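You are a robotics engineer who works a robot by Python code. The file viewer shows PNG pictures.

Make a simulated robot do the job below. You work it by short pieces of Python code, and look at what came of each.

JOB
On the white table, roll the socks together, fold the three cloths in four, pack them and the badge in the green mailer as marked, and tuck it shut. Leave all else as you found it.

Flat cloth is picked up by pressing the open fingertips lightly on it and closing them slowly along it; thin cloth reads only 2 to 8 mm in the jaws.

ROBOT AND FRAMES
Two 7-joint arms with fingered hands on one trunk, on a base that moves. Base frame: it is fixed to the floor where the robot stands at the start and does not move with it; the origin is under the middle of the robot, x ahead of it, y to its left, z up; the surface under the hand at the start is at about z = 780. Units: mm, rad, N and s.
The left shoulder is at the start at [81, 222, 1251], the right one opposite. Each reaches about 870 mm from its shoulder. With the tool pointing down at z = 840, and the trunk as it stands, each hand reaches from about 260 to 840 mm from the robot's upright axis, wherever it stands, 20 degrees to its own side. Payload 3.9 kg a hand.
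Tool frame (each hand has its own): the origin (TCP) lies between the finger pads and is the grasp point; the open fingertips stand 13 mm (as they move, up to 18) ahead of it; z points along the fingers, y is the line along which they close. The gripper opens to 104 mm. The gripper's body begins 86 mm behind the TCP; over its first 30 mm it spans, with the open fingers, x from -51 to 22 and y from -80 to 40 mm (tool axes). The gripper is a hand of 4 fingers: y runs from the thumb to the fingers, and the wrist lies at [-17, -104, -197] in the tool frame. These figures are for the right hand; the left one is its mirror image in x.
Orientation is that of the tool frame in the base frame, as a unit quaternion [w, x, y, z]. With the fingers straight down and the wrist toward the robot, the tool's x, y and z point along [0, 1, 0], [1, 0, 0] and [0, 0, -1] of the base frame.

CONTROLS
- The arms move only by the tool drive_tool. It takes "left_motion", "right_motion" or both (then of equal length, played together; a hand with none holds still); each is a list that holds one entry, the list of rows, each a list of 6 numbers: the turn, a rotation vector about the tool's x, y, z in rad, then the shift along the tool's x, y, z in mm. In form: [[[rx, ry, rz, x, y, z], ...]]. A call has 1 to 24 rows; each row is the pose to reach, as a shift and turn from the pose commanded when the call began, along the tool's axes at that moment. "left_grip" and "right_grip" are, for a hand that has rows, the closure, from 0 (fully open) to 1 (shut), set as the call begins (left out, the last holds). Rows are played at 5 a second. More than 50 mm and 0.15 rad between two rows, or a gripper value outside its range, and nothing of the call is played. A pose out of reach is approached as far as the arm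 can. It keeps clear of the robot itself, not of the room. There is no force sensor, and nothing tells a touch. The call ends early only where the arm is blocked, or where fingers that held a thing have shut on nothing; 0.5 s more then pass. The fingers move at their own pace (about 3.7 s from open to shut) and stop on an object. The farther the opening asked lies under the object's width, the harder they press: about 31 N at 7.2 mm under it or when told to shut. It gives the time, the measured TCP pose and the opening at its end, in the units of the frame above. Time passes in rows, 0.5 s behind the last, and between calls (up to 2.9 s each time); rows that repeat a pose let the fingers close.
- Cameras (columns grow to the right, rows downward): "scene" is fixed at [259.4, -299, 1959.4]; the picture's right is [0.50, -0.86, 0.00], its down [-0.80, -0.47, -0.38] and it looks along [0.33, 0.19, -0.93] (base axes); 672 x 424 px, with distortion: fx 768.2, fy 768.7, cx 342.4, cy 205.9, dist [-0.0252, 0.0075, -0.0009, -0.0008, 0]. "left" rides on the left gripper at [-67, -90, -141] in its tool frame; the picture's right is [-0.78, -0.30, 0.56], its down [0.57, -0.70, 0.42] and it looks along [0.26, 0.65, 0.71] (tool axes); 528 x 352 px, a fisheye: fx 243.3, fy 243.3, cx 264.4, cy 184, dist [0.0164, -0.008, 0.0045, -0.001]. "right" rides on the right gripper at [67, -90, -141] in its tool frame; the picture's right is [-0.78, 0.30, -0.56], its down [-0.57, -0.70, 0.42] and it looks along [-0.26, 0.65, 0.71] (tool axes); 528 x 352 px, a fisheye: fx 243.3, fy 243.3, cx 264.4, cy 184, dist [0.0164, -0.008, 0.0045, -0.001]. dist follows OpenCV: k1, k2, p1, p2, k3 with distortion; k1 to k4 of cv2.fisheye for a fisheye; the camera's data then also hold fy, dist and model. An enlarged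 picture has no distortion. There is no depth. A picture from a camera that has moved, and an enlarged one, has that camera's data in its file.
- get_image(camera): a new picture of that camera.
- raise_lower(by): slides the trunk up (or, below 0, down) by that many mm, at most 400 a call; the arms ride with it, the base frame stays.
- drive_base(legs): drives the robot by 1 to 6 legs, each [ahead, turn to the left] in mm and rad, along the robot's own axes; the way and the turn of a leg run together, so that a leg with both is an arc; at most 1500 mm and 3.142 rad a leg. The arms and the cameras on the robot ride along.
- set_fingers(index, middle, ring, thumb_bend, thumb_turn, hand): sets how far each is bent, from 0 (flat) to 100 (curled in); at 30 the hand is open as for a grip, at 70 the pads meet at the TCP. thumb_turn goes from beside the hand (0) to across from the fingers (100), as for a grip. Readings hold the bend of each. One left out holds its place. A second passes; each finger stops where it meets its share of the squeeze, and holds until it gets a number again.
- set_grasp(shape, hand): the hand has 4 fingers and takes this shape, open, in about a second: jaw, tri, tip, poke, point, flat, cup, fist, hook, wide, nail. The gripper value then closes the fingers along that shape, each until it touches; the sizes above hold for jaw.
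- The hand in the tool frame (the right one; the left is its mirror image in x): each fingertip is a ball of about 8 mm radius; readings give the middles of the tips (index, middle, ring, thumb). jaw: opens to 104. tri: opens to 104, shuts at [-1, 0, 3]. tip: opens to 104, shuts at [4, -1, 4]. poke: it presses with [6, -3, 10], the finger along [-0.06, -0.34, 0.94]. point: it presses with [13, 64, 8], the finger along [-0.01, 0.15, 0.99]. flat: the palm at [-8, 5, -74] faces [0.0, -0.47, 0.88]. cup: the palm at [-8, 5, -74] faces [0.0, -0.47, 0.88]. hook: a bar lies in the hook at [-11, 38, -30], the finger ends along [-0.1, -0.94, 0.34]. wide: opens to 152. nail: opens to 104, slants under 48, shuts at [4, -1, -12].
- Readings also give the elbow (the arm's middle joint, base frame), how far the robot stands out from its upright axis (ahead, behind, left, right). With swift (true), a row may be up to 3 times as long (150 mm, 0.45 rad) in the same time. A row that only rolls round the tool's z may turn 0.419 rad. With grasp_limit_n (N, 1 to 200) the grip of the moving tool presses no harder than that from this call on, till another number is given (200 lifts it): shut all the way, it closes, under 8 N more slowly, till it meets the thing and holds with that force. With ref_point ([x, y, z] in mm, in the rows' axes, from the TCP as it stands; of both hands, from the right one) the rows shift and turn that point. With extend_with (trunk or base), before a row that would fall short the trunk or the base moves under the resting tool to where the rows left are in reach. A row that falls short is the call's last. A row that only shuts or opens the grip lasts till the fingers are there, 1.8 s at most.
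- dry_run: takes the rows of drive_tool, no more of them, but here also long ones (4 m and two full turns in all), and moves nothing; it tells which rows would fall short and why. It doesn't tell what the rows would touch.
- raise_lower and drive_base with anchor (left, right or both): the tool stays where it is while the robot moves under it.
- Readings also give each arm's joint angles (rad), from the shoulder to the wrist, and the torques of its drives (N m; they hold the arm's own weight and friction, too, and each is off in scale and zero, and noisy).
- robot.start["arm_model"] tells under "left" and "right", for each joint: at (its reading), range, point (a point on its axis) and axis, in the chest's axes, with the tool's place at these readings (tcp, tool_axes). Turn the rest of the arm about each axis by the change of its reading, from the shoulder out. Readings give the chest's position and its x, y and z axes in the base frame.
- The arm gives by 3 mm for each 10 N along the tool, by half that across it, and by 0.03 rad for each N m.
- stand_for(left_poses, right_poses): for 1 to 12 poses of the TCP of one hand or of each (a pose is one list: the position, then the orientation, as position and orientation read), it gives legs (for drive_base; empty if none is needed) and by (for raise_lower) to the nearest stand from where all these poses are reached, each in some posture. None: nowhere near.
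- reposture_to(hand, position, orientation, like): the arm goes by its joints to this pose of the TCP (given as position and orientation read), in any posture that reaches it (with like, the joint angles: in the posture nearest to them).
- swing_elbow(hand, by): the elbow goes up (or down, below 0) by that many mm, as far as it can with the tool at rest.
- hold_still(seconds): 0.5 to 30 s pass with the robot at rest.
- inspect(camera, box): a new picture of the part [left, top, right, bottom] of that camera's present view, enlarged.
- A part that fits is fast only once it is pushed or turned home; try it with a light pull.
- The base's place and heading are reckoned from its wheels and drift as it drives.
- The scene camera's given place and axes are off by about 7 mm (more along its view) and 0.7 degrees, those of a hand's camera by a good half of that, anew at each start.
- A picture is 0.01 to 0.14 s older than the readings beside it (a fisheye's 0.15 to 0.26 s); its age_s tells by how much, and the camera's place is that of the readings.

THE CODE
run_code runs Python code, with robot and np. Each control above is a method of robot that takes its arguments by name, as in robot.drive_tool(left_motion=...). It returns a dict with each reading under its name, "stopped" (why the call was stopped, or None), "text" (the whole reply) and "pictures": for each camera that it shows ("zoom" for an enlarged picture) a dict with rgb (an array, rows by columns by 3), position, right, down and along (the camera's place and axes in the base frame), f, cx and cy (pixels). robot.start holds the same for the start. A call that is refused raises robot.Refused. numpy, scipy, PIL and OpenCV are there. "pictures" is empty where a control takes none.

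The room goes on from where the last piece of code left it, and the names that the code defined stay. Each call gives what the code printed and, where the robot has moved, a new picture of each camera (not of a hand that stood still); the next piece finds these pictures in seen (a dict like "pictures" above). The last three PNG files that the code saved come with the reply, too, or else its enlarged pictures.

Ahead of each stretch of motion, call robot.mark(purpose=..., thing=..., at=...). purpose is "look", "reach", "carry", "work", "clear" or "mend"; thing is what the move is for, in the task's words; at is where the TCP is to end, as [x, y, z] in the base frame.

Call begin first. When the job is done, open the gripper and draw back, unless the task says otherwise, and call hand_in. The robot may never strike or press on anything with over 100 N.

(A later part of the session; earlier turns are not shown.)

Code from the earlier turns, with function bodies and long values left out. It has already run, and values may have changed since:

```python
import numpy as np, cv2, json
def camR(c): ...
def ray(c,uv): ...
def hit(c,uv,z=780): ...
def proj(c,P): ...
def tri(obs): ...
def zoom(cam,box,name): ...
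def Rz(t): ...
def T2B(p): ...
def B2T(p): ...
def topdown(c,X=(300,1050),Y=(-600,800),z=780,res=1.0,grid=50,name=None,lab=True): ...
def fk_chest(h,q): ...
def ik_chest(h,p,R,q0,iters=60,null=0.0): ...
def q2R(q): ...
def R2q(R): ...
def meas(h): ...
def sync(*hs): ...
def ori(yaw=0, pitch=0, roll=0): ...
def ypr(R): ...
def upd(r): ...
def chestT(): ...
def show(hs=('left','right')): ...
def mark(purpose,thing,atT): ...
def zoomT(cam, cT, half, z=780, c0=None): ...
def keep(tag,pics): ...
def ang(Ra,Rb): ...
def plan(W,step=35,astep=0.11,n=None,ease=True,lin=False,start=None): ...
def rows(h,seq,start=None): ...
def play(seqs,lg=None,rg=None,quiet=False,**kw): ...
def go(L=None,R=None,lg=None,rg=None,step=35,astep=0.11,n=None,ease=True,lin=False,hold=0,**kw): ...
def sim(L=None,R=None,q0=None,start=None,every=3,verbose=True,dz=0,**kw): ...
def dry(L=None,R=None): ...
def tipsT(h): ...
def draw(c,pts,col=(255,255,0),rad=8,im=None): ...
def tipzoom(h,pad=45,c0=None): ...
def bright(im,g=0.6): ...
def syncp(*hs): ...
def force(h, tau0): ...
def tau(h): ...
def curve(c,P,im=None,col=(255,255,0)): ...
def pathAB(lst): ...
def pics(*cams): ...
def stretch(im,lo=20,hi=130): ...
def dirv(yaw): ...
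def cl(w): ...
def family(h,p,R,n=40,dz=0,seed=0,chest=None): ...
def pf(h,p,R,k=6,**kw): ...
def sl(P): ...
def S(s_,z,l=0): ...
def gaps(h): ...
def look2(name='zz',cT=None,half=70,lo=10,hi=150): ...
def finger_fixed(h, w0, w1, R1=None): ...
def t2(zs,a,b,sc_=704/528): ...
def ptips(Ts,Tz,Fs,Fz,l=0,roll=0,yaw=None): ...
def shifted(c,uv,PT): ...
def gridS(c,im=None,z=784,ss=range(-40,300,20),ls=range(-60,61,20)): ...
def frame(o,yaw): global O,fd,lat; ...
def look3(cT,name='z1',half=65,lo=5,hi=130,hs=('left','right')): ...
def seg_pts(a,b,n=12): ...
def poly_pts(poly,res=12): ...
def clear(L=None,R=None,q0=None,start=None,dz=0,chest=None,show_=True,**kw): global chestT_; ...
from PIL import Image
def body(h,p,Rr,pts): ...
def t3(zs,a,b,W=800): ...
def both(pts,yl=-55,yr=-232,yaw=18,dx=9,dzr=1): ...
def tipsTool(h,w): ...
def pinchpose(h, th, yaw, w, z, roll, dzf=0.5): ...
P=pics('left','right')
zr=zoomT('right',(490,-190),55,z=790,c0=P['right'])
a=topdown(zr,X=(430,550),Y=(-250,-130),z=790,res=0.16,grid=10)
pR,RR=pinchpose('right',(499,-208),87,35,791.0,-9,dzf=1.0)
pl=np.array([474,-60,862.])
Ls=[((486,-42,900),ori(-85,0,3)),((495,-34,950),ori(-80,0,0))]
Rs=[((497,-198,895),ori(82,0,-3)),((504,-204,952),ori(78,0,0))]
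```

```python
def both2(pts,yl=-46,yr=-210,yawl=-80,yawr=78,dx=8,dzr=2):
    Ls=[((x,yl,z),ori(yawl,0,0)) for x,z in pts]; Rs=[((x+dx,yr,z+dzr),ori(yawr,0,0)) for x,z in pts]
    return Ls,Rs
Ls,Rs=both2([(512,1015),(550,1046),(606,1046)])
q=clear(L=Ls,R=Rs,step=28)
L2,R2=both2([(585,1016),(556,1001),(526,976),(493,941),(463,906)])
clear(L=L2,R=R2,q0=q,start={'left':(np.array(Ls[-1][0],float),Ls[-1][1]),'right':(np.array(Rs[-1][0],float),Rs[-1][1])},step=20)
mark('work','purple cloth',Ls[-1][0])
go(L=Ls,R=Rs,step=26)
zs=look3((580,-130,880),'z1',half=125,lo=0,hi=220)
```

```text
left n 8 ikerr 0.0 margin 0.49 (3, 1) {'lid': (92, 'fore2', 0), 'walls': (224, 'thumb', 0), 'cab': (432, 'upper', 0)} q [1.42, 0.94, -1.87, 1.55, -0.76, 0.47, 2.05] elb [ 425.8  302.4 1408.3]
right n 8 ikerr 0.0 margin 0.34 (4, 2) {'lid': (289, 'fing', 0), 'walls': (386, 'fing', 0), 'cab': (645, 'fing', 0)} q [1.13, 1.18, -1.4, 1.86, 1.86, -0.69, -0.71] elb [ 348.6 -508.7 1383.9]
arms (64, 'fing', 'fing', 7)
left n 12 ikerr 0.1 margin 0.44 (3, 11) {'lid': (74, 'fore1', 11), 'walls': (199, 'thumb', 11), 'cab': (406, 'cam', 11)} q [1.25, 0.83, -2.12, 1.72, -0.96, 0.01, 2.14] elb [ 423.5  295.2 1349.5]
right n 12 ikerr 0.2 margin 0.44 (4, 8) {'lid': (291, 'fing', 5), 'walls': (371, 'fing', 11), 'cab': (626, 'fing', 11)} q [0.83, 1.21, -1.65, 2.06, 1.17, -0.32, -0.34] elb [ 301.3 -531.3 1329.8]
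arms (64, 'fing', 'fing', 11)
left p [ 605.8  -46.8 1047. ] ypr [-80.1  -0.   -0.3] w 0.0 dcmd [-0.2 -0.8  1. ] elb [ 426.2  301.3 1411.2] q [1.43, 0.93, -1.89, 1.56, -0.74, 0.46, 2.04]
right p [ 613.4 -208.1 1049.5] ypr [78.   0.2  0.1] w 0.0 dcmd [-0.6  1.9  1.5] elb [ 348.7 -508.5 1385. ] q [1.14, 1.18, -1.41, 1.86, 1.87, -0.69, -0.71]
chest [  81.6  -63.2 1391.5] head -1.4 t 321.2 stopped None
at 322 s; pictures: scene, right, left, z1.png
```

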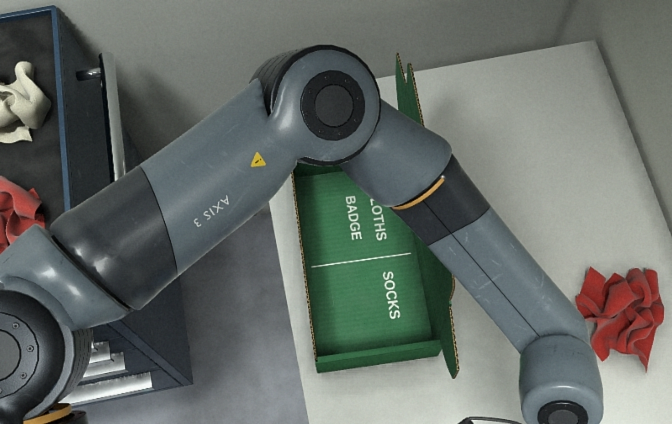

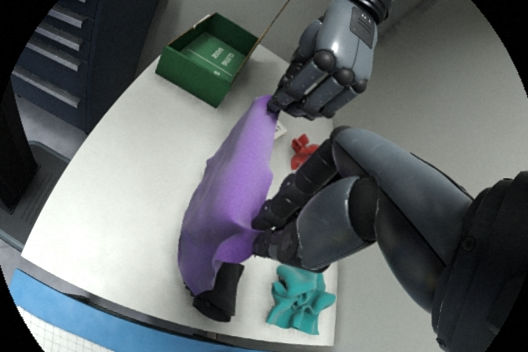

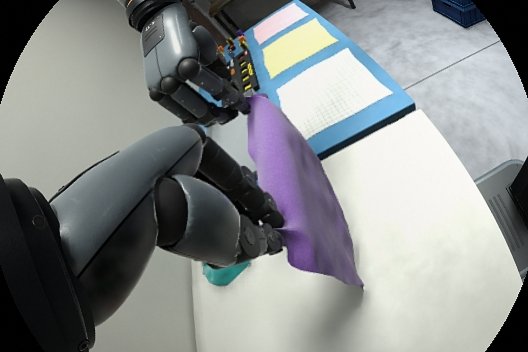

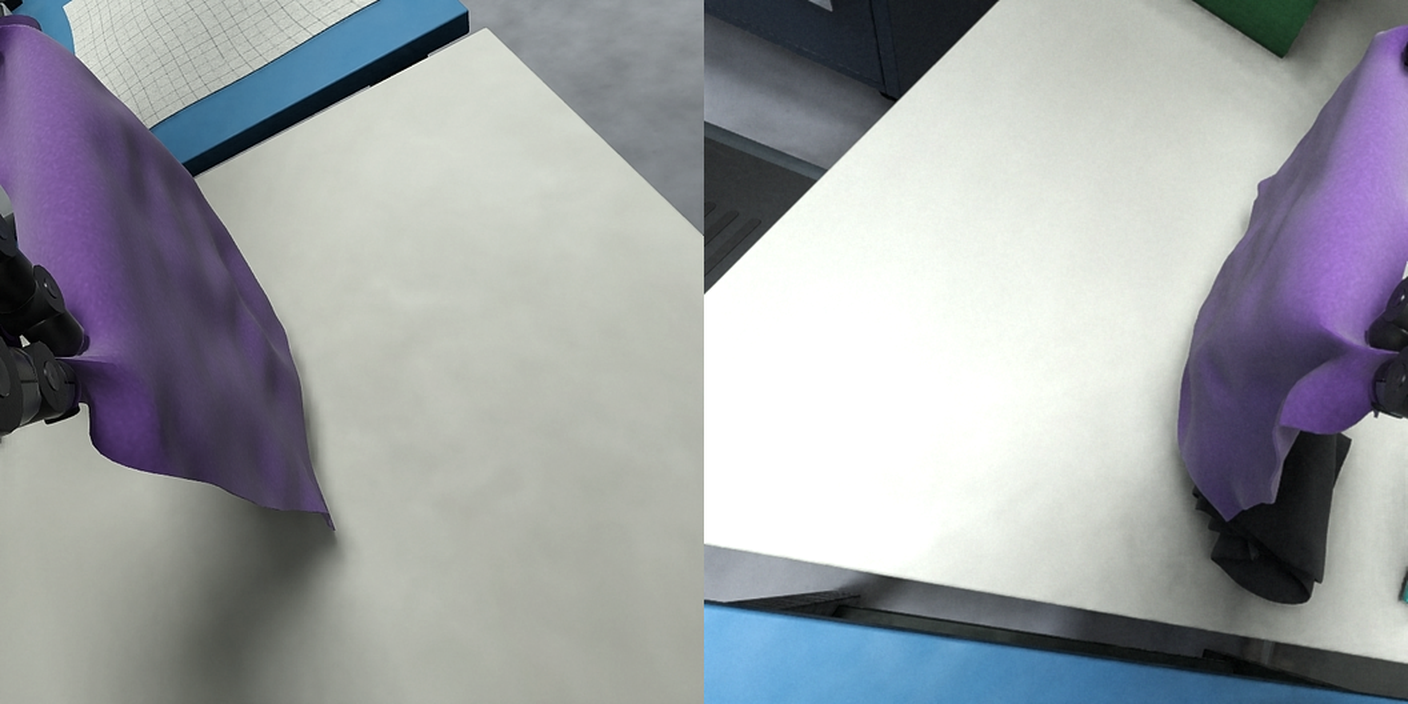

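```python
L2,R2=both2([(578,1030),(548,1009),(518,977),(489,941),(462,906)],yl=-47,yr=-208)
mark('work','purple cloth',L2[-1][0])
go(L=L2,R=R2,step=18)
P=pics('left','right')
a=topdown(P['left'],X=(380,640),Y=(-300,30),z=783,res=0.42,grid=20)
b=topdown(P['right'],X=(380,640),Y=(-300,30),z=785,res=0.42,grid=20)
Image.fromarray(np.hstack([a,b])).save('td.png')
zs=look3((500,-130,800),'z1',half=125,lo=0,hi=220)
```

```text
left p [461.8 -47.  906.2] ypr [-80.   -0.3   0. ] w 0.0 dcmd [-0.2 -0.   0.2] elb [ 426.2  292.  1352.1] q [1.27, 0.82, -2.14, 1.72, -0.92, -0.01, 2.11]
right p [ 469.2 -207.   908.4] ypr [78. -0.  0.] w 0.0 dcmd [-0.8  1.   0.4] elb [ 299.  -531.4 1327.2] q [0.81, 1.21, -1.63, 2.07, 1.14, -0.33, -0.33]
chest [  81.2  -63.2 1392. ] head -1.4 t 325.2 stopped None
at 325 s; pictures: scene, right, left, td.png, z1.png
```

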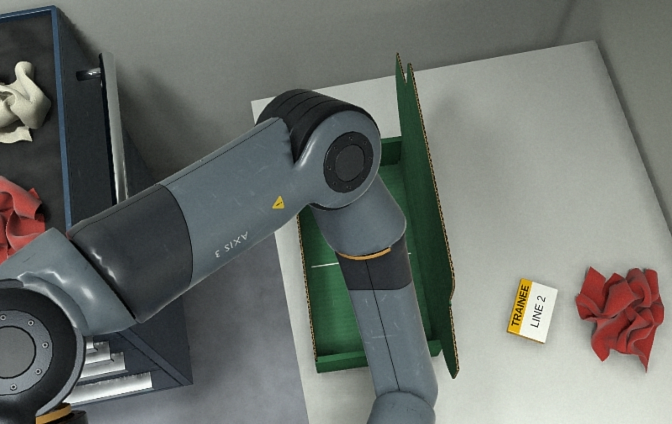

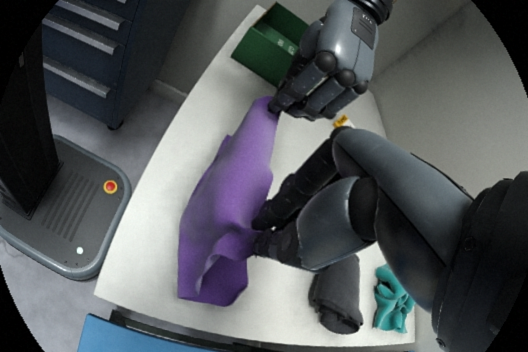

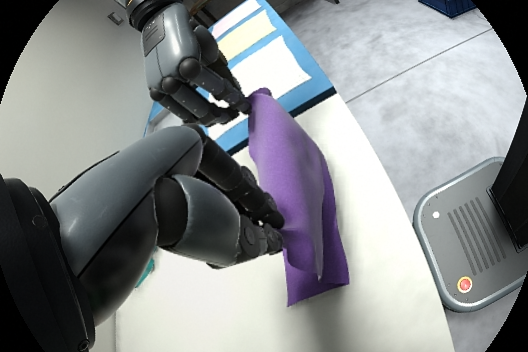

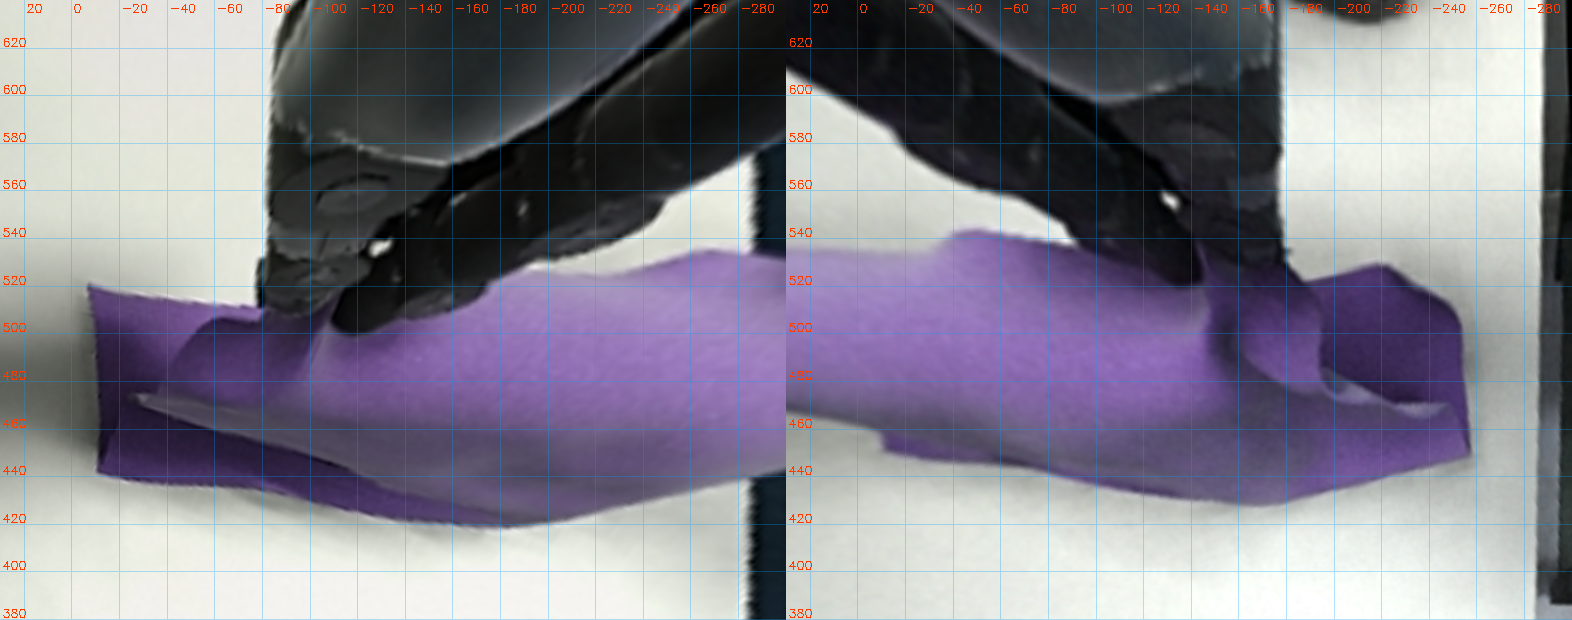

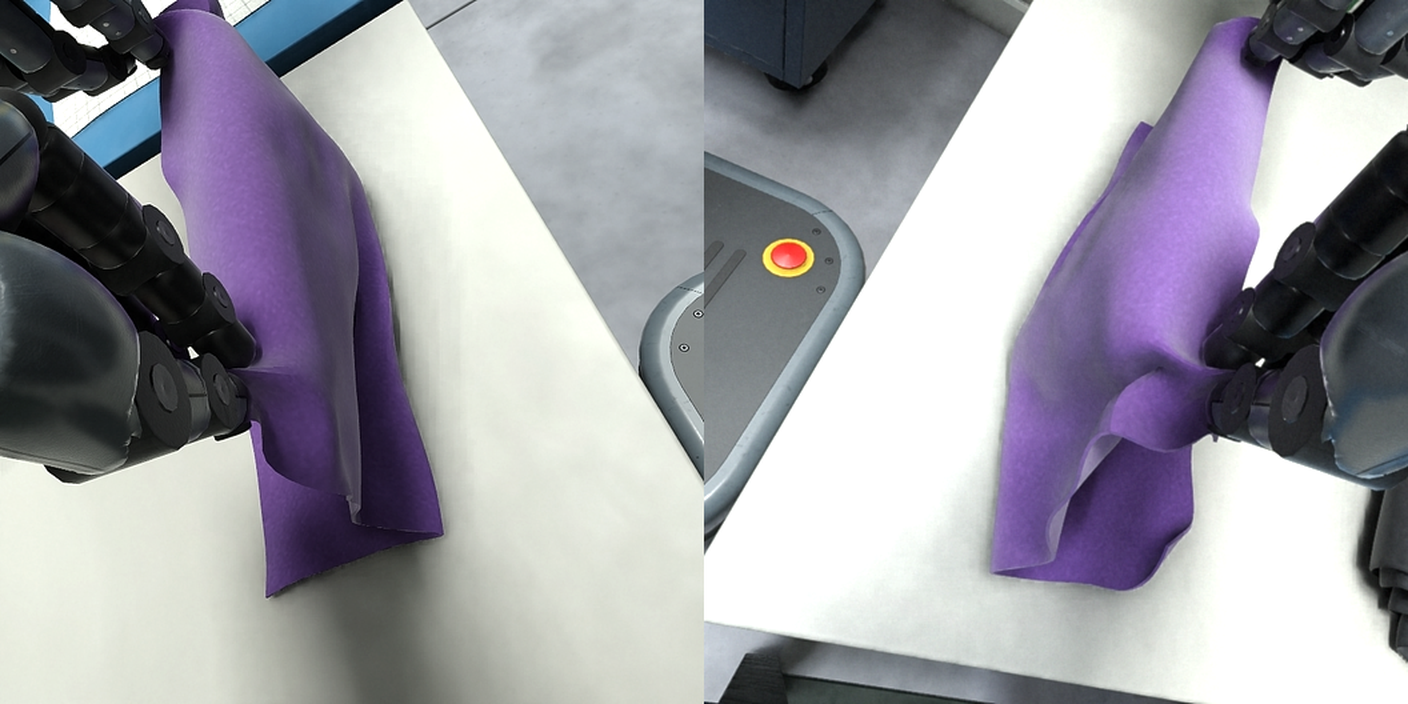

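```python
L2,R2=both2([(435,908),(408,900)],yl=-47,yr=-208)
clear(L=L2,R=R2)
go(L=L2,R=R2,step=16)
P=pics('left','right')
a=topdown(P['left'],X=(340,600),Y=(-300,30),z=783,res=0.42,grid=20)
b=topdown(P['right'],X=(340,600),Y=(-300,30),z=785,res=0.42,grid=20)
Image.fromarray(np.hstack([a,b])).save('td.png')
zs=look3((450,-130,800),'z1',half=125,lo=0,hi=220)
```

```text
left n 2 ikerr 0.0 margin 0.23 (3, 1) {'lid': (88, 'fore1', 0), 'walls': (197, 'thumb', 1), 'cab': (371, 'cam', 1)} q [1.36, 0.75, -2.33, 1.84, -0.89, -0.22, 2.16] elb [ 438.8  270.2 1365.2]
right n 2 ikerr 0.0 margin 0.35 (4, 1) {'lid': (306, 'fing', 0), 'walls': (367, 'fing', 1), 'cab': (596, 'fing', 1)} q [0.62, 1.27, -1.58, 2.17, 0.85, -0.33, -0.17] elb [ 261.1 -546.4 1315.3]
arms (61, 'fing', 'fing', 1)
left p [407.6 -47.2 900.9] ypr [-80.   -0.    0.1] w 0.0 dcmd [-0.4 -0.2  0.9] elb [ 441.4  265.3 1369.9] q [1.38, 0.73, -2.35, 1.84, -0.92, -0.23, 2.21]
right p [ 415.9 -207.5  902.7] ypr [78.  -0.1 -0.1] w 0.0 dcmd [-0.1  0.5  0.7] elb [ 259.7 -547.2 1314.1] q [0.61, 1.27, -1.57, 2.17, 0.84, -0.34, -0.17]
chest [  81.1  -63.4 1392.6] head -1.4 t 326.8 stopped None
at 327 s; pictures: scene, right, left, td.png, z1.png
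```

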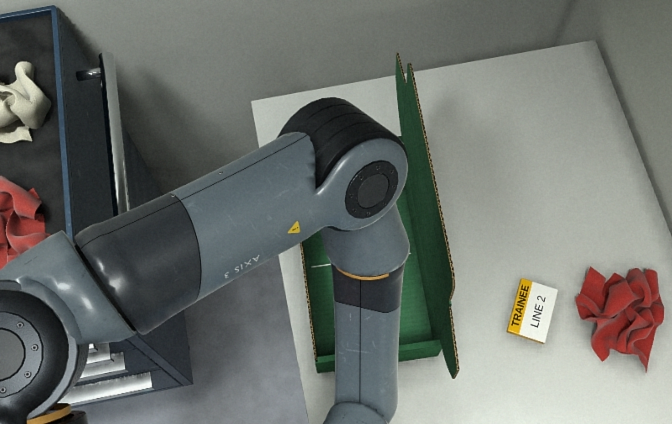

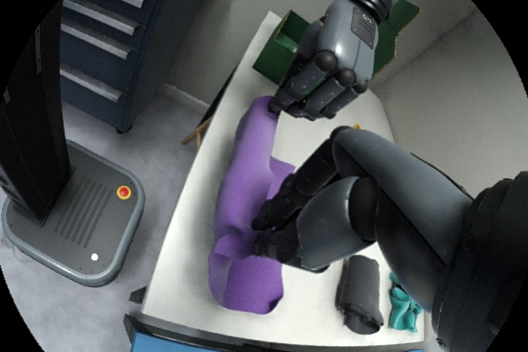

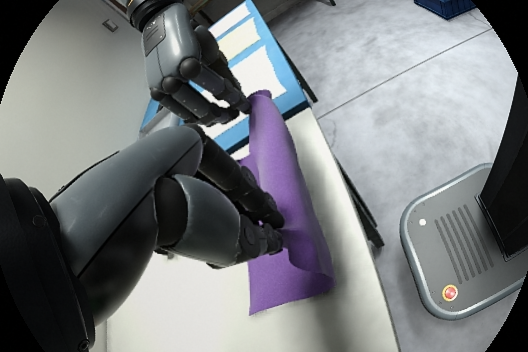

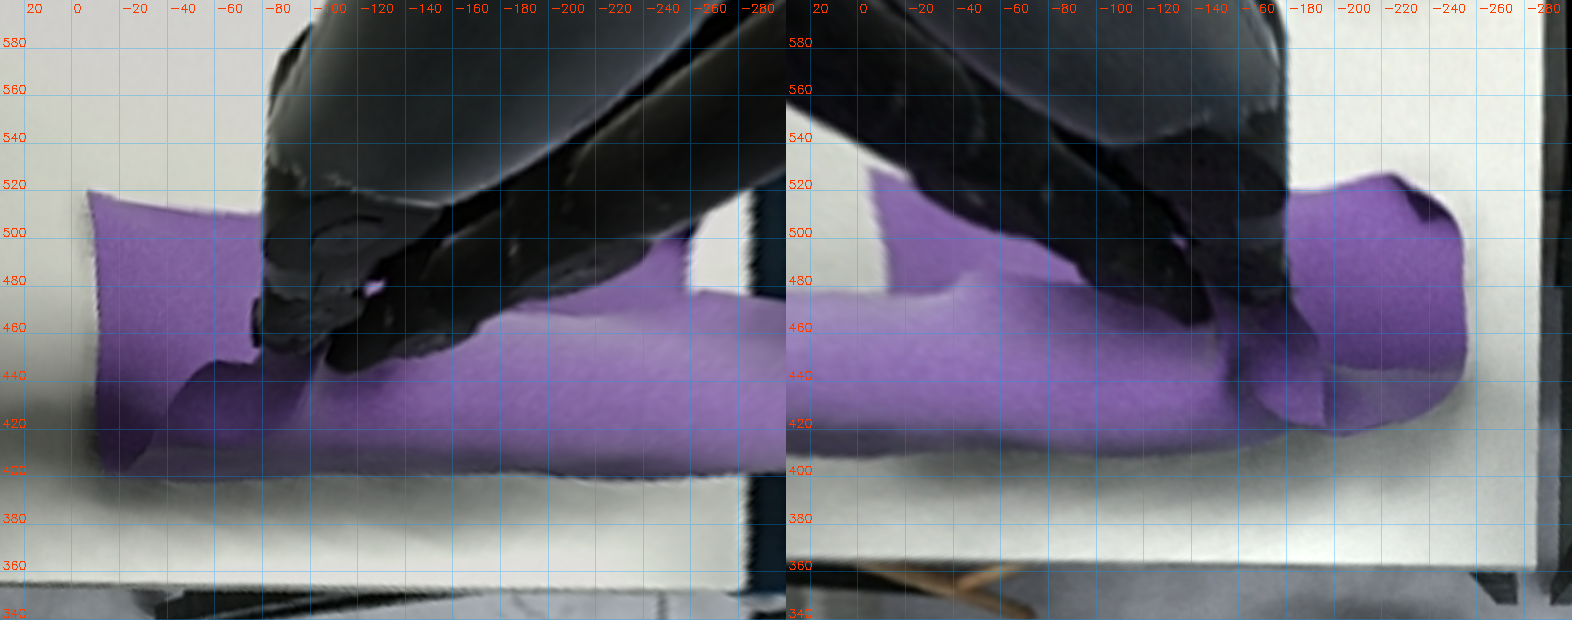

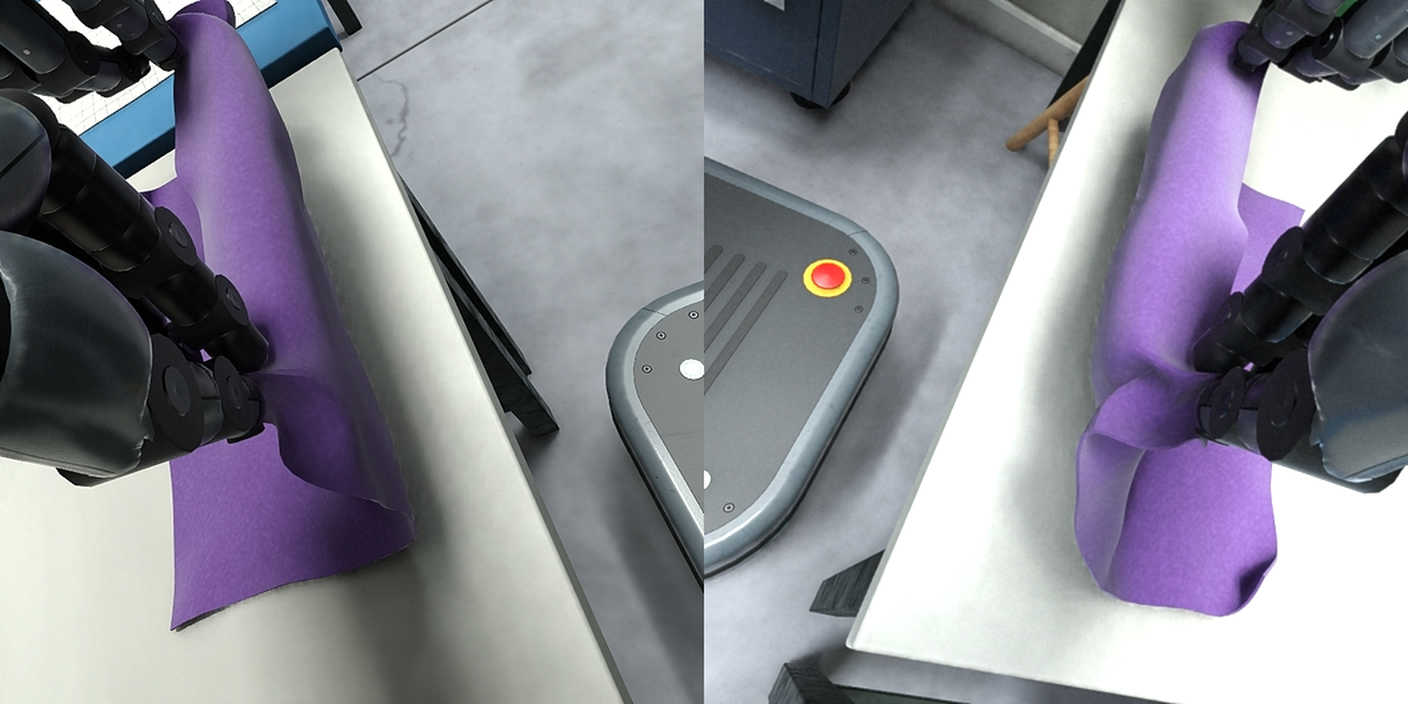

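```python
L2,R2=both2([(444,888),(477,860),(499,828),(506,806)],yl=-47,yr=-209,dx=9)
clear(L=L2,R=R2)
go(L=L2,R=R2,step=18)
P=pics('left','right')
a=topdown(P['left'],X=(360,600),Y=(-300,30),z=786,res=0.42,grid=20)
b=topdown(P['right'],X=(360,600),Y=(-300,30),z=788,res=0.42,grid=20)
Image.fromarray(np.hstack([a,b])).save('td.png')
zs=look3((470,-130,795),'z1',half=115,lo=0,hi=220)
```

```text
left n 6 ikerr 0.1 margin 0.29 (3, 0) {'lid': (29, 'fore2', 5), 'walls': (142, 'wrist', 5), 'cab': (314, 'elbow', 5)} q [0.77, 0.66, -1.67, 1.22, -1.01, 0.28, 1.8] elb [ 367.   281.2 1224.6]
right n 6 ikerr 0.1 margin 0.39 (4, 0) {'lid': (303, 'fing', 3), 'walls': (358, 'fing', 5), 'cab': (605, 'fing', 0)} q [0.85, 0.89, -1.7, 1.59, 1.72, -0.25, -0.87] elb [ 347.1 -472.  1275.2]
arms (62, 'fing', 'fing', 0)
left p [505.9 -47.2 806.6] ypr [-79.9  -0.2  -0.1] w 0.0 dcmd [-0.1 -0.2  0.6] elb [ 373.7  279.6 1231.1] q [0.81, 0.66, -1.73, 1.23, -0.93, 0.24, 1.78]
right p [ 514.2 -207.9  808.9] ypr [78.  -0.1  0.1] w 0.0 dcmd [-0.8  1.1  0.9] elb [ 344.4 -474.  1273. ] q [0.83, 0.9, -1.68, 1.6, 1.69, -0.26, -0.85]
chest [  81.3  -63.2 1392.4] head -1.4 t 329.3 stopped None
at 329 s; pictures: scene, right, left, td.png, z1.png
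```

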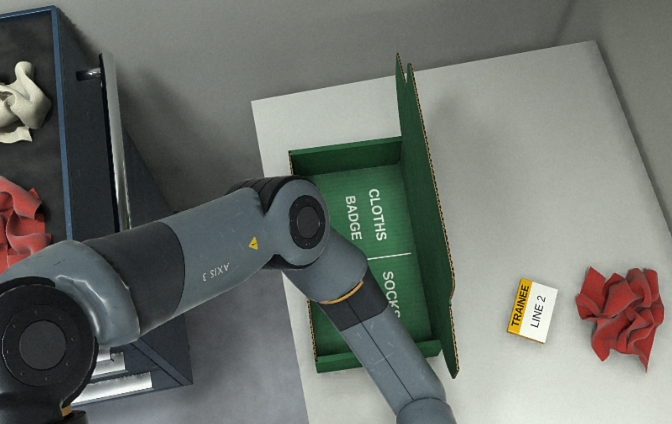

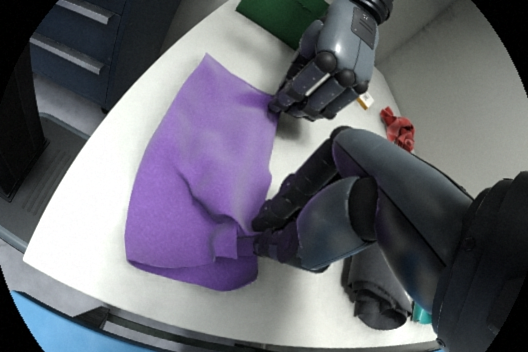

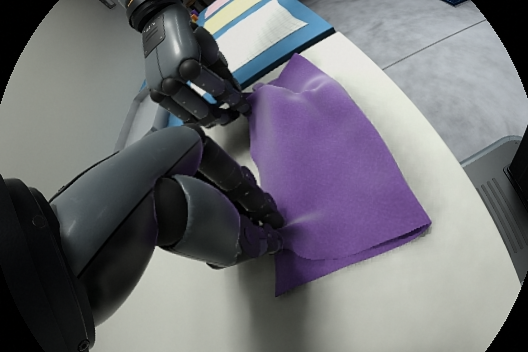

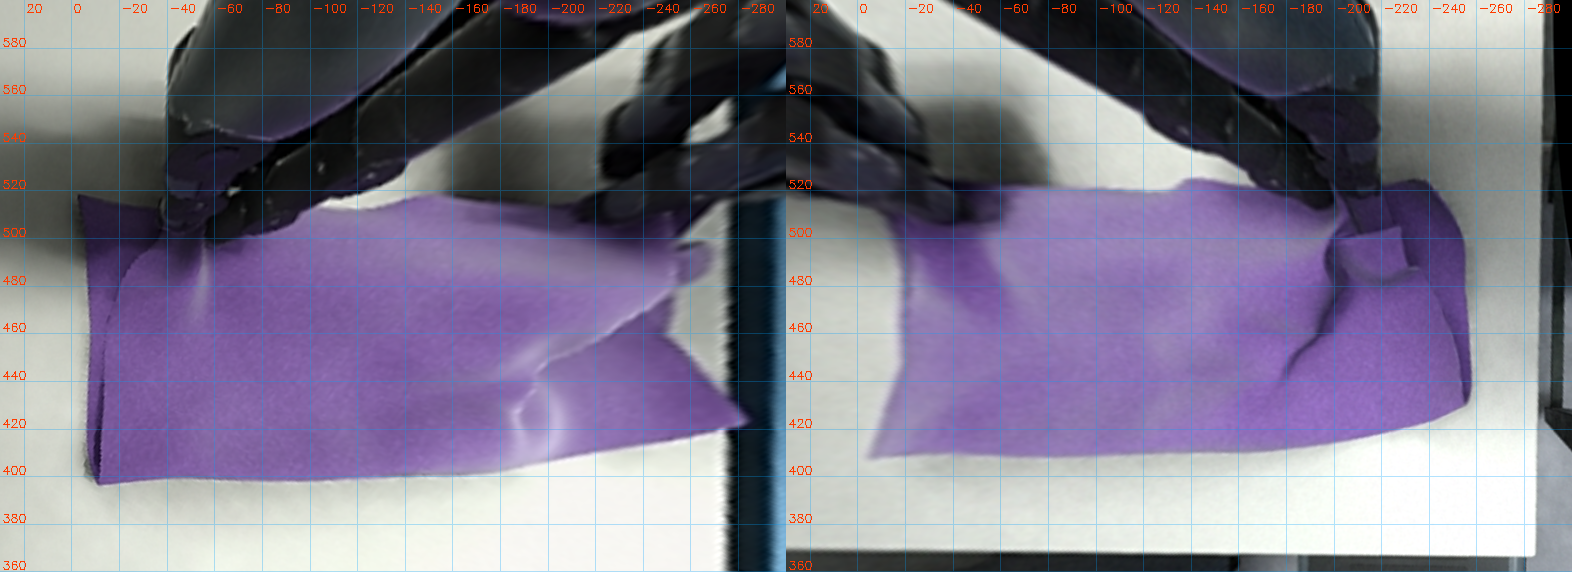

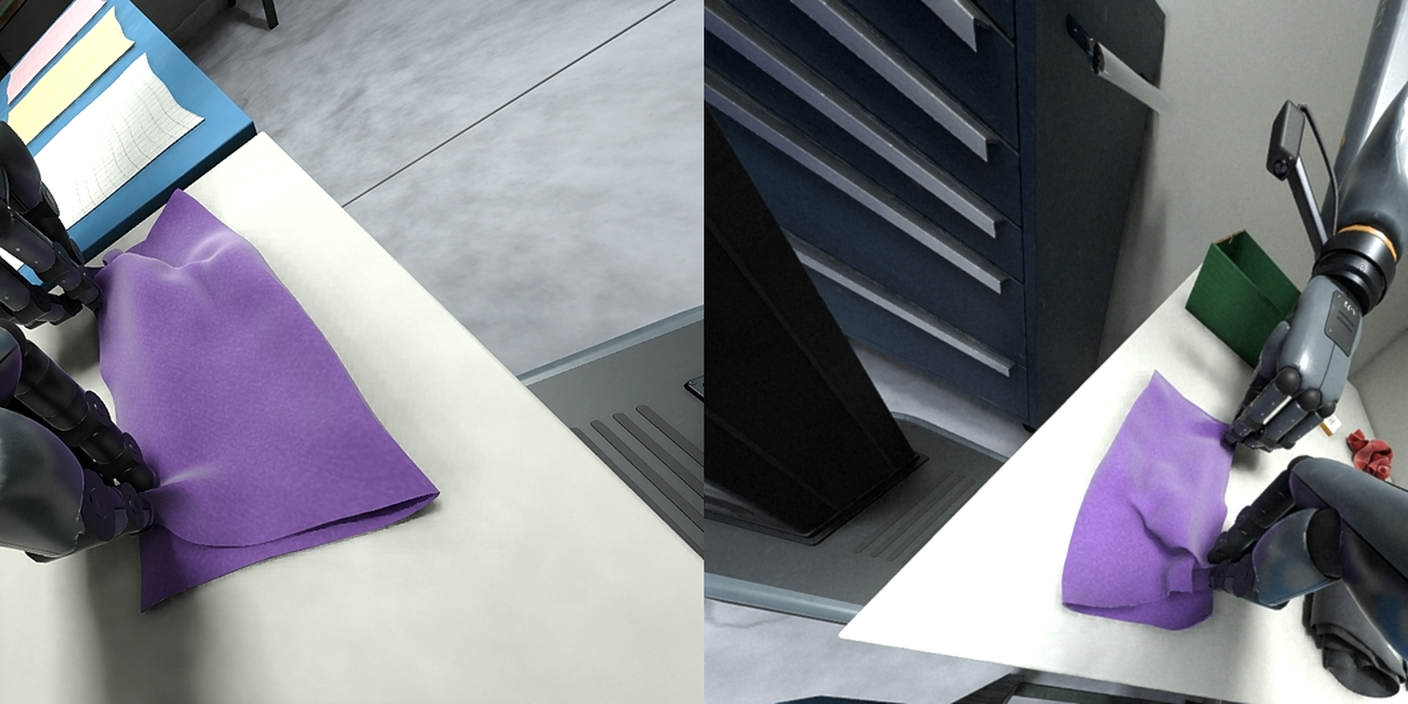

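```python
RL_=ori(-82,0,0); RR_=ori(82,0,0)
go(L=[((508,-45,797),RL_)],R=[((519,-208,800),RR_)],step=8,quiet=True)
mark('clear','purple cloth',(505,-30,860))
go(L=[((507,-31,796.5),RL_)],R=[((517,-224,799.5),RR_)],lin=True,n=6,ease=False,lg=cl(32),rg=cl(36),quiet=True)
go(L=[((507,-28,812),RL_),((495,-22,868),RL_)],R=[((517,-227,815),RR_),((500,-232,872),RR_)],step=25)
P=pics('left','right')
a=topdown(P['left'],X=(360,600),Y=(-300,30),z=786,res=0.42,grid=20)
b=topdown(P['right'],X=(360,600),Y=(-300,30),z=788,res=0.42,grid=20)
Image.fromarray(np.hstack([a,b])).save('td.png')
zl=zoomT('left',(465,-60),70,z=788,c0=P['left']); zr=zoomT('right',(475,-205),70,z=790,c0=P['right'])
Image.fromarray(np.hstack([bright(zl['rgb'],0.7),bright(zr['rgb'],0.7)])).resize((1600,800),Image.LANCZOS).save('z1.png')
```

```text
left p [494.8 -21.5 868.4] ypr [-82.   -0.1   0.1] w 29.3 dcmd [-0.2  0.5  0.4] elb [ 381.1  321.  1285.1] q [0.93, 0.86, -1.78, 1.5, -1.04, 0.25, 1.93]
right p [ 500.2 -231.3  873.1] ypr [82.2  0.1 -0.1] w 34.6 dcmd [0.2 0.7 1.1] elb [ 327.1 -512.  1321. ] q [0.89, 1.11, -1.66, 1.84, 1.69, -0.34, -0.88]
chest [  81.3  -63.2 1392.8] head -1.4 t 333.1 stopped None
at 333 s; pictures: scene, right, left, td.png, z1.png
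```

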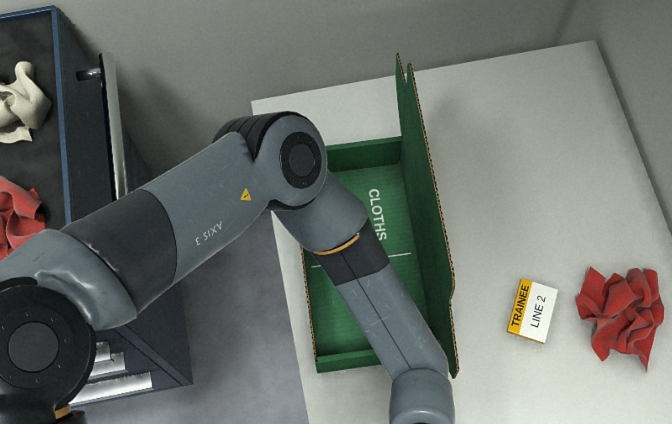

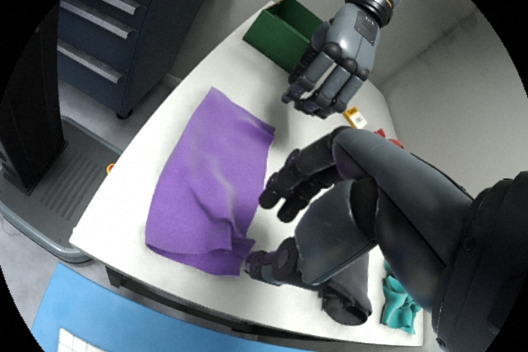

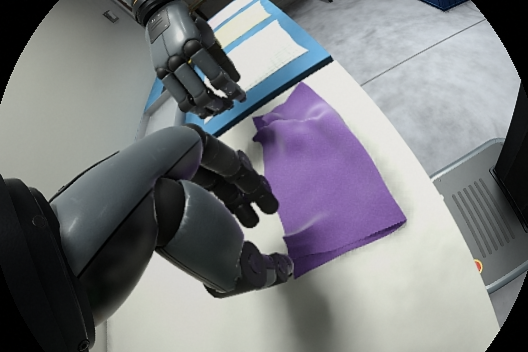

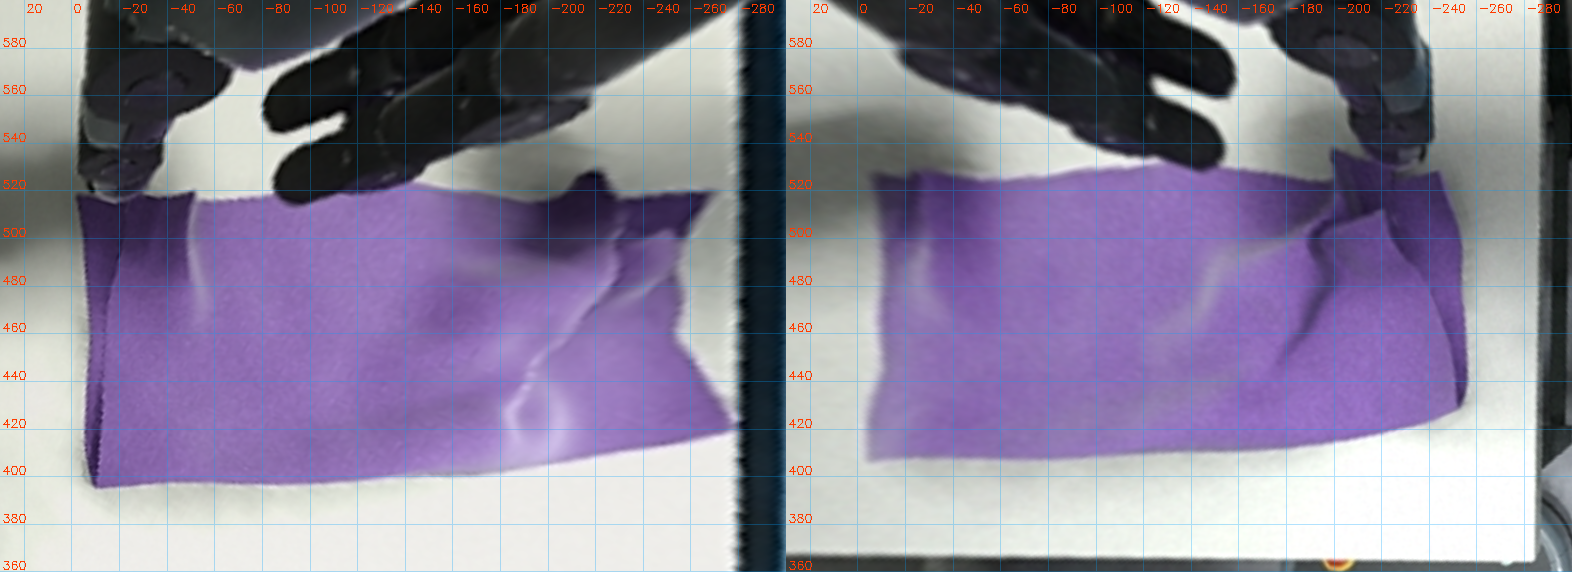

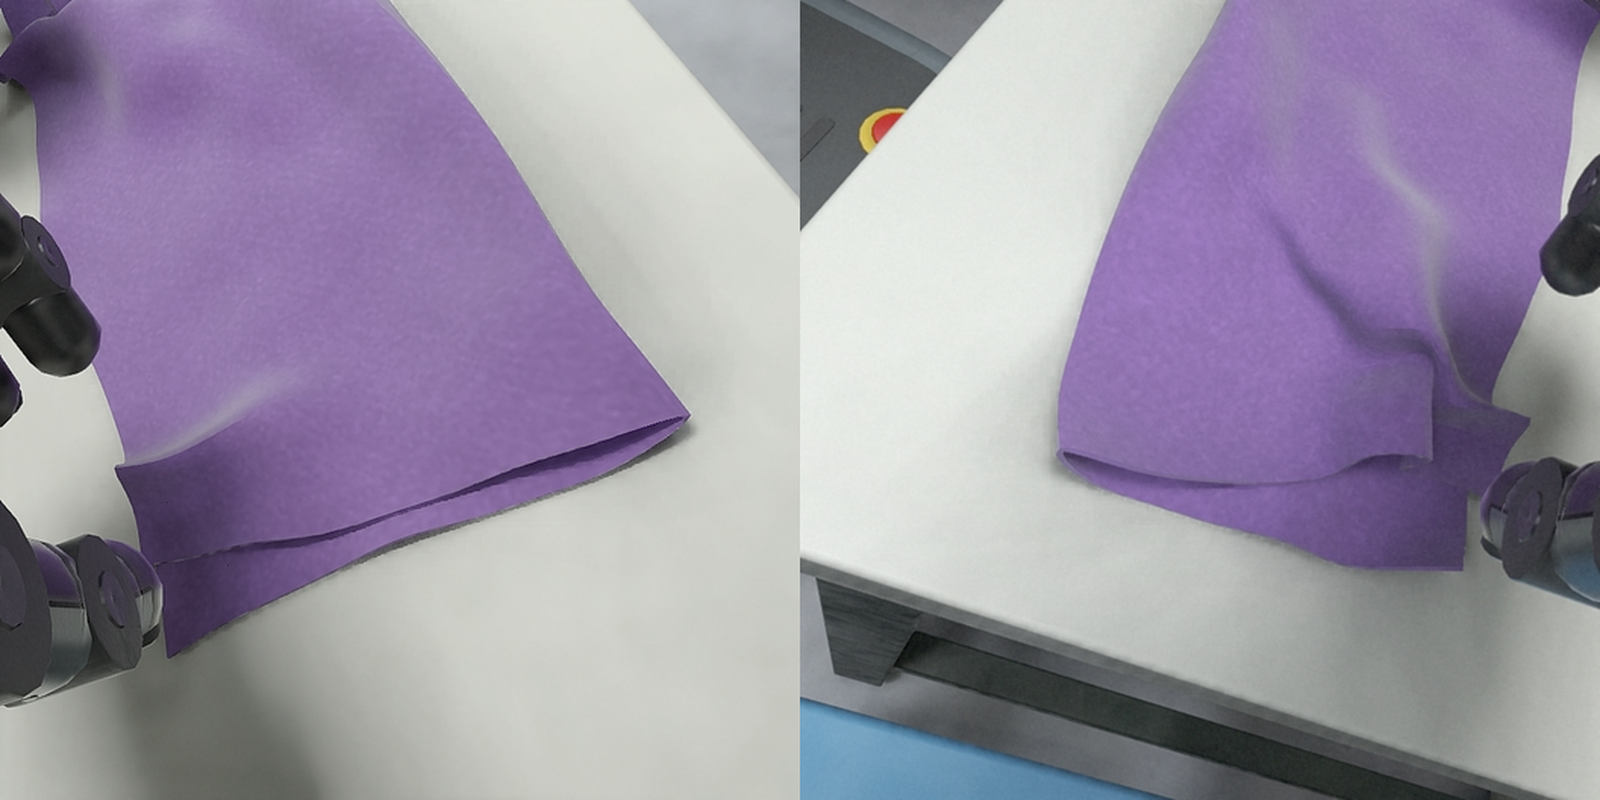

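```python
pL,RL=pinchpose('left',(456,-89),-90,60,788.2,-3,dzf=0.6)
print(pL,ypr(RL),tipsTool('left',60)@RL.T+pL)
Ls=[(pL+[14,35,50],ori(-87,0,-1)),(pL+[0,0,14],RL),(pL,RL)]; Rs=[((510,-285,905),ori(78,0,0)),((520,-315,925),ori(75,0,0)),((523,-322,928),None)]
clear(L=Ls,R=Rs,step=22)
mark('reach','purple cloth',pL)
go(L=Ls,R=Rs,lg=cl(61),step=20,hold=1)
print(tipsT('left'))
```

```text
[ 456.2 -127.3  792.5] [-90.    1.7  -3. ] [[ 447.1 -165.   790.8]
 [ 467.4 -165.4  788.8]
 [ 488.1 -164.3  791.6]
 [ 456.   -89.   788.2]]
left n 8 ikerr 0.1 margin 0.72 (3, 3) {'lid': (42, 'wrist', 0), 'walls': (169, 'wrist', 0), 'cab': (326, 'elbow', 7)} q [0.77, 0.44, -1.71, 1.1, -0.99, 0.34, 1.74] elb [ 372.4  225.2 1200.8]
right n 8 ikerr 0.2 margin 0.62 (4, 5) {'lid': (329, 'fing', 0), 'walls': (394, 'fing', 0), 'cab': (665, 'fing', 0)} q [0.85, 1.35, -1.49, 1.87, 2.0, -0.48, -1.11] elb [ 283.8 -547.3 1364.6]
arms (106, 'fing', 'fing', 1)
left p [ 456.  -127.6  794.6] ypr [-89.6   1.3  -2.9] w 60.8 dcmd [-0.1 -0.4  2.1] elb [ 376.5  224.9 1204.9] q [0.8, 0.45, -1.74, 1.12, -0.98, 0.33, 1.77]
right p [ 522.7 -321.8  928.8] ypr [75.2  0.2 -0.4] w 34.6 dcmd [-0.3  0.2  0.8] elb [ 282.4 -548.7 1364. ] q [0.84, 1.36, -1.48, 1.88, 1.99, -0.48, -1.11]
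chest [  80.3  -63.4 1391.7] head -1.4 t 335.4 stopped None
[[ 446.2 -165.4  791.8]
 [ 467.3 -165.9  790.1]
 [ 489.8 -165.8  794.2]
 [ 455.7  -87.8  790.9]]
at 335 s; pictures: scene, right, left
```

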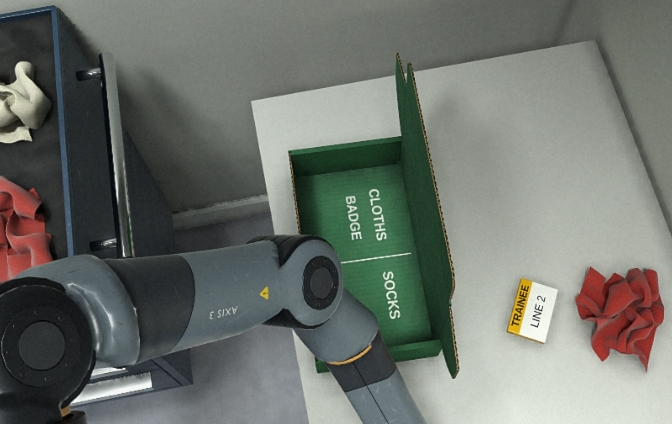

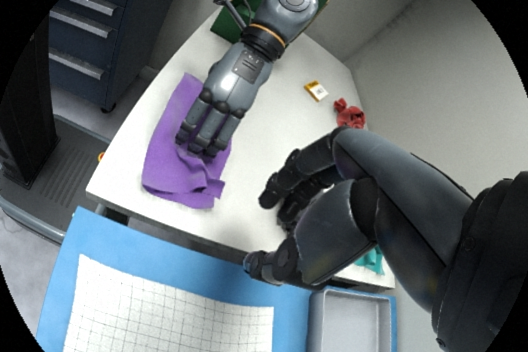

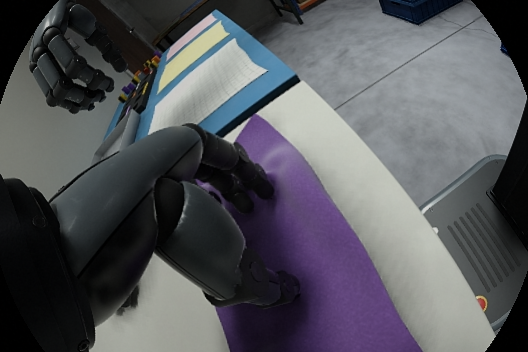

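```python
pL=pL-[0,0,0.5]
go(L=[(pL,RL)],n=1,hold=8,lg=1.0,grasp_limit_n=12)
print(gaps('left'))
P=pics('left','right')
z0=zoomT('left',(450,-127),75,z=795,c0=P['left'])
mark('work','purple cloth',pL+[0,0,45])
go(L=[(pL+[0,0,10],RL),(pL+[0,0,48],RL)],step=18)
print(gaps('left'))
zs=look3((455,-127,810),'z1',half=95,lo=0,hi=200)
Image.fromarray(bright(z0['rgb'],0.6)).resize((800,800),Image.LANCZOS).save('z0.png')
```

```text
left p [ 456.9 -127.7  794.8] ypr [-90.1   1.5  -2.8] w 0.0 dcmd [ 0.7 -0.4  2.8] elb [ 376.5  225.2 1204.2] q [0.79, 0.45, -1.73, 1.12, -0.98, 0.33, 1.75]
chest [  80.5  -63.1 1391.6] head -1.4 t 340.0 stopped None
[ 2.7  5.6 16.6]
left p [ 456.7 -126.8  840.5] ypr [-90.1   1.6  -2.8] w 0.0 dcmd [0.6 0.5 0.5] elb [ 403.   241.7 1244.1] q [0.94, 0.55, -1.82, 1.31, -1.02, 0.29, 1.93]
chest [  81.5  -63.4 1391.5] head -1.4 t 341.2 stopped None
[ 1.9  4.7 16.2]
at 341 s; pictures: scene, left, z1.png, z0.png
```

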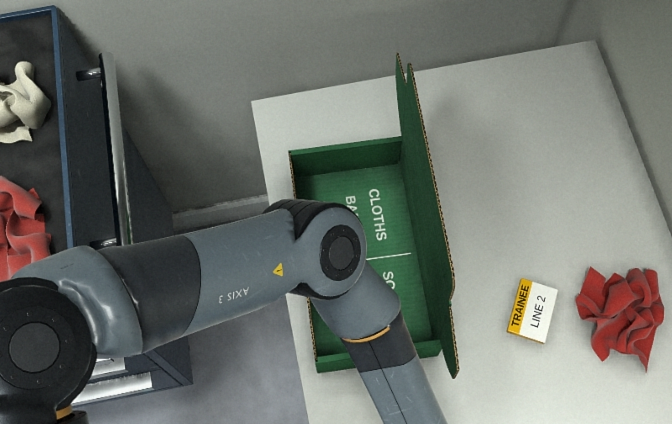

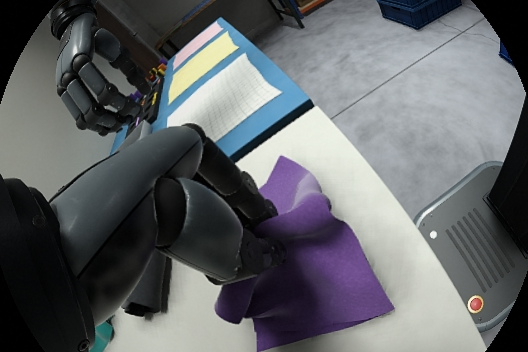

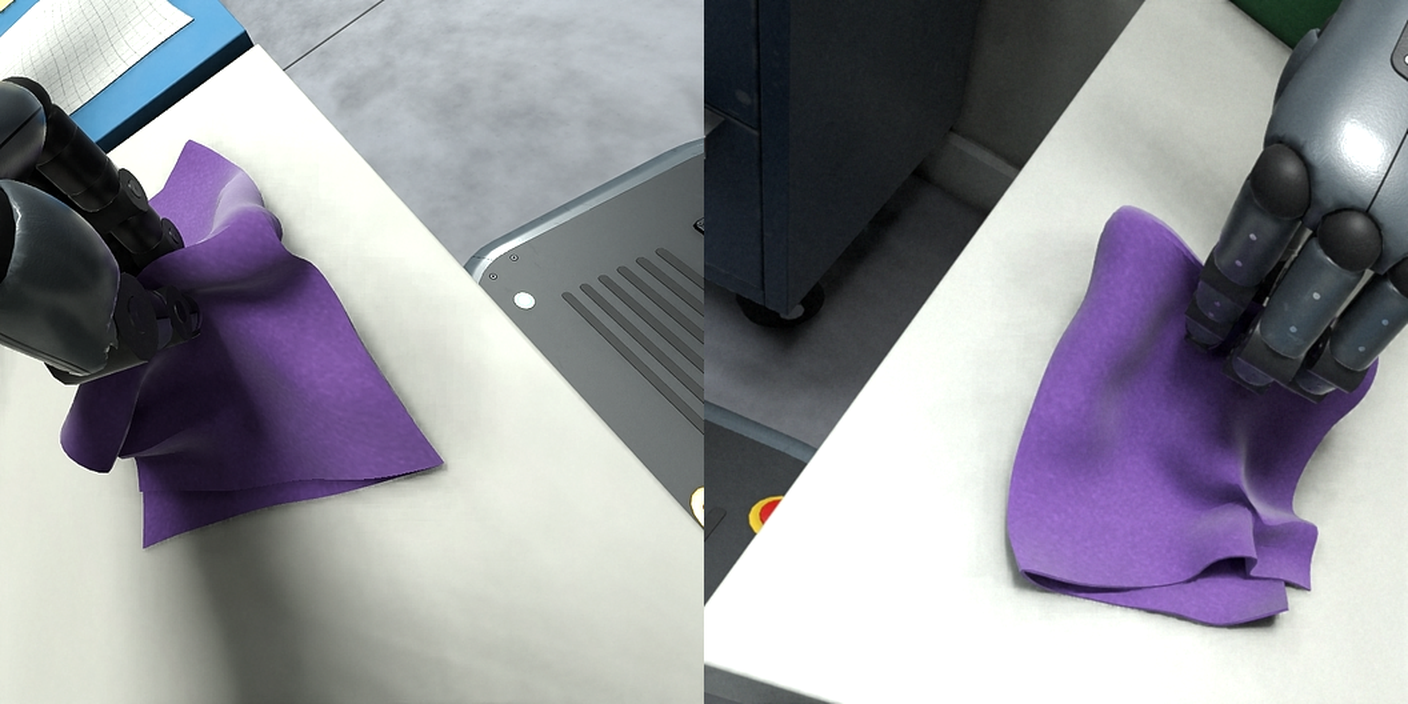

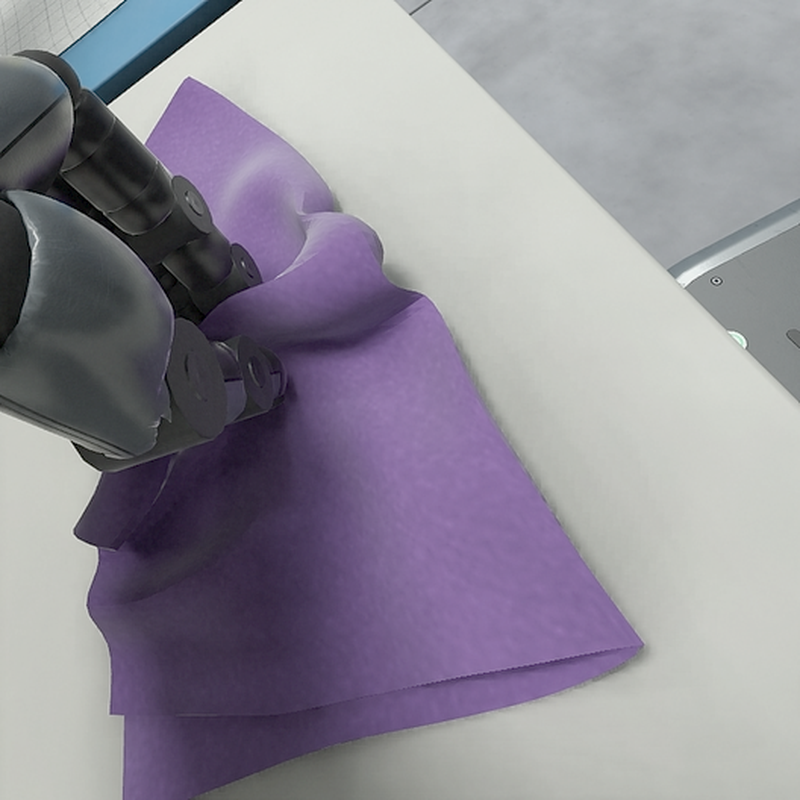

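```python
go(L=[((455,-110,890),RL),((452,-80,935),ori(-90,-4,-1))],step=24)
print(gaps('left'))
zs=look3((455,-80,860),'z1',half=80,lo=0,hi=200)
```

```text
left p [452.5 -79.5 935.2] ypr [-90.1  -4.1  -0.9] w 0.0 dcmd [0.5 0.5 0.2] elb [ 445.3  257.7 1374.1] q [1.38, 0.73, -2.09, 1.7, -1.16, 0.2, 2.37]
chest [  81.2  -63.1 1391.8] head -1.4 t 342.9 stopped None
[ 1.9  4.7 16.2]
at 344 s; pictures: scene, left, z1.png
```

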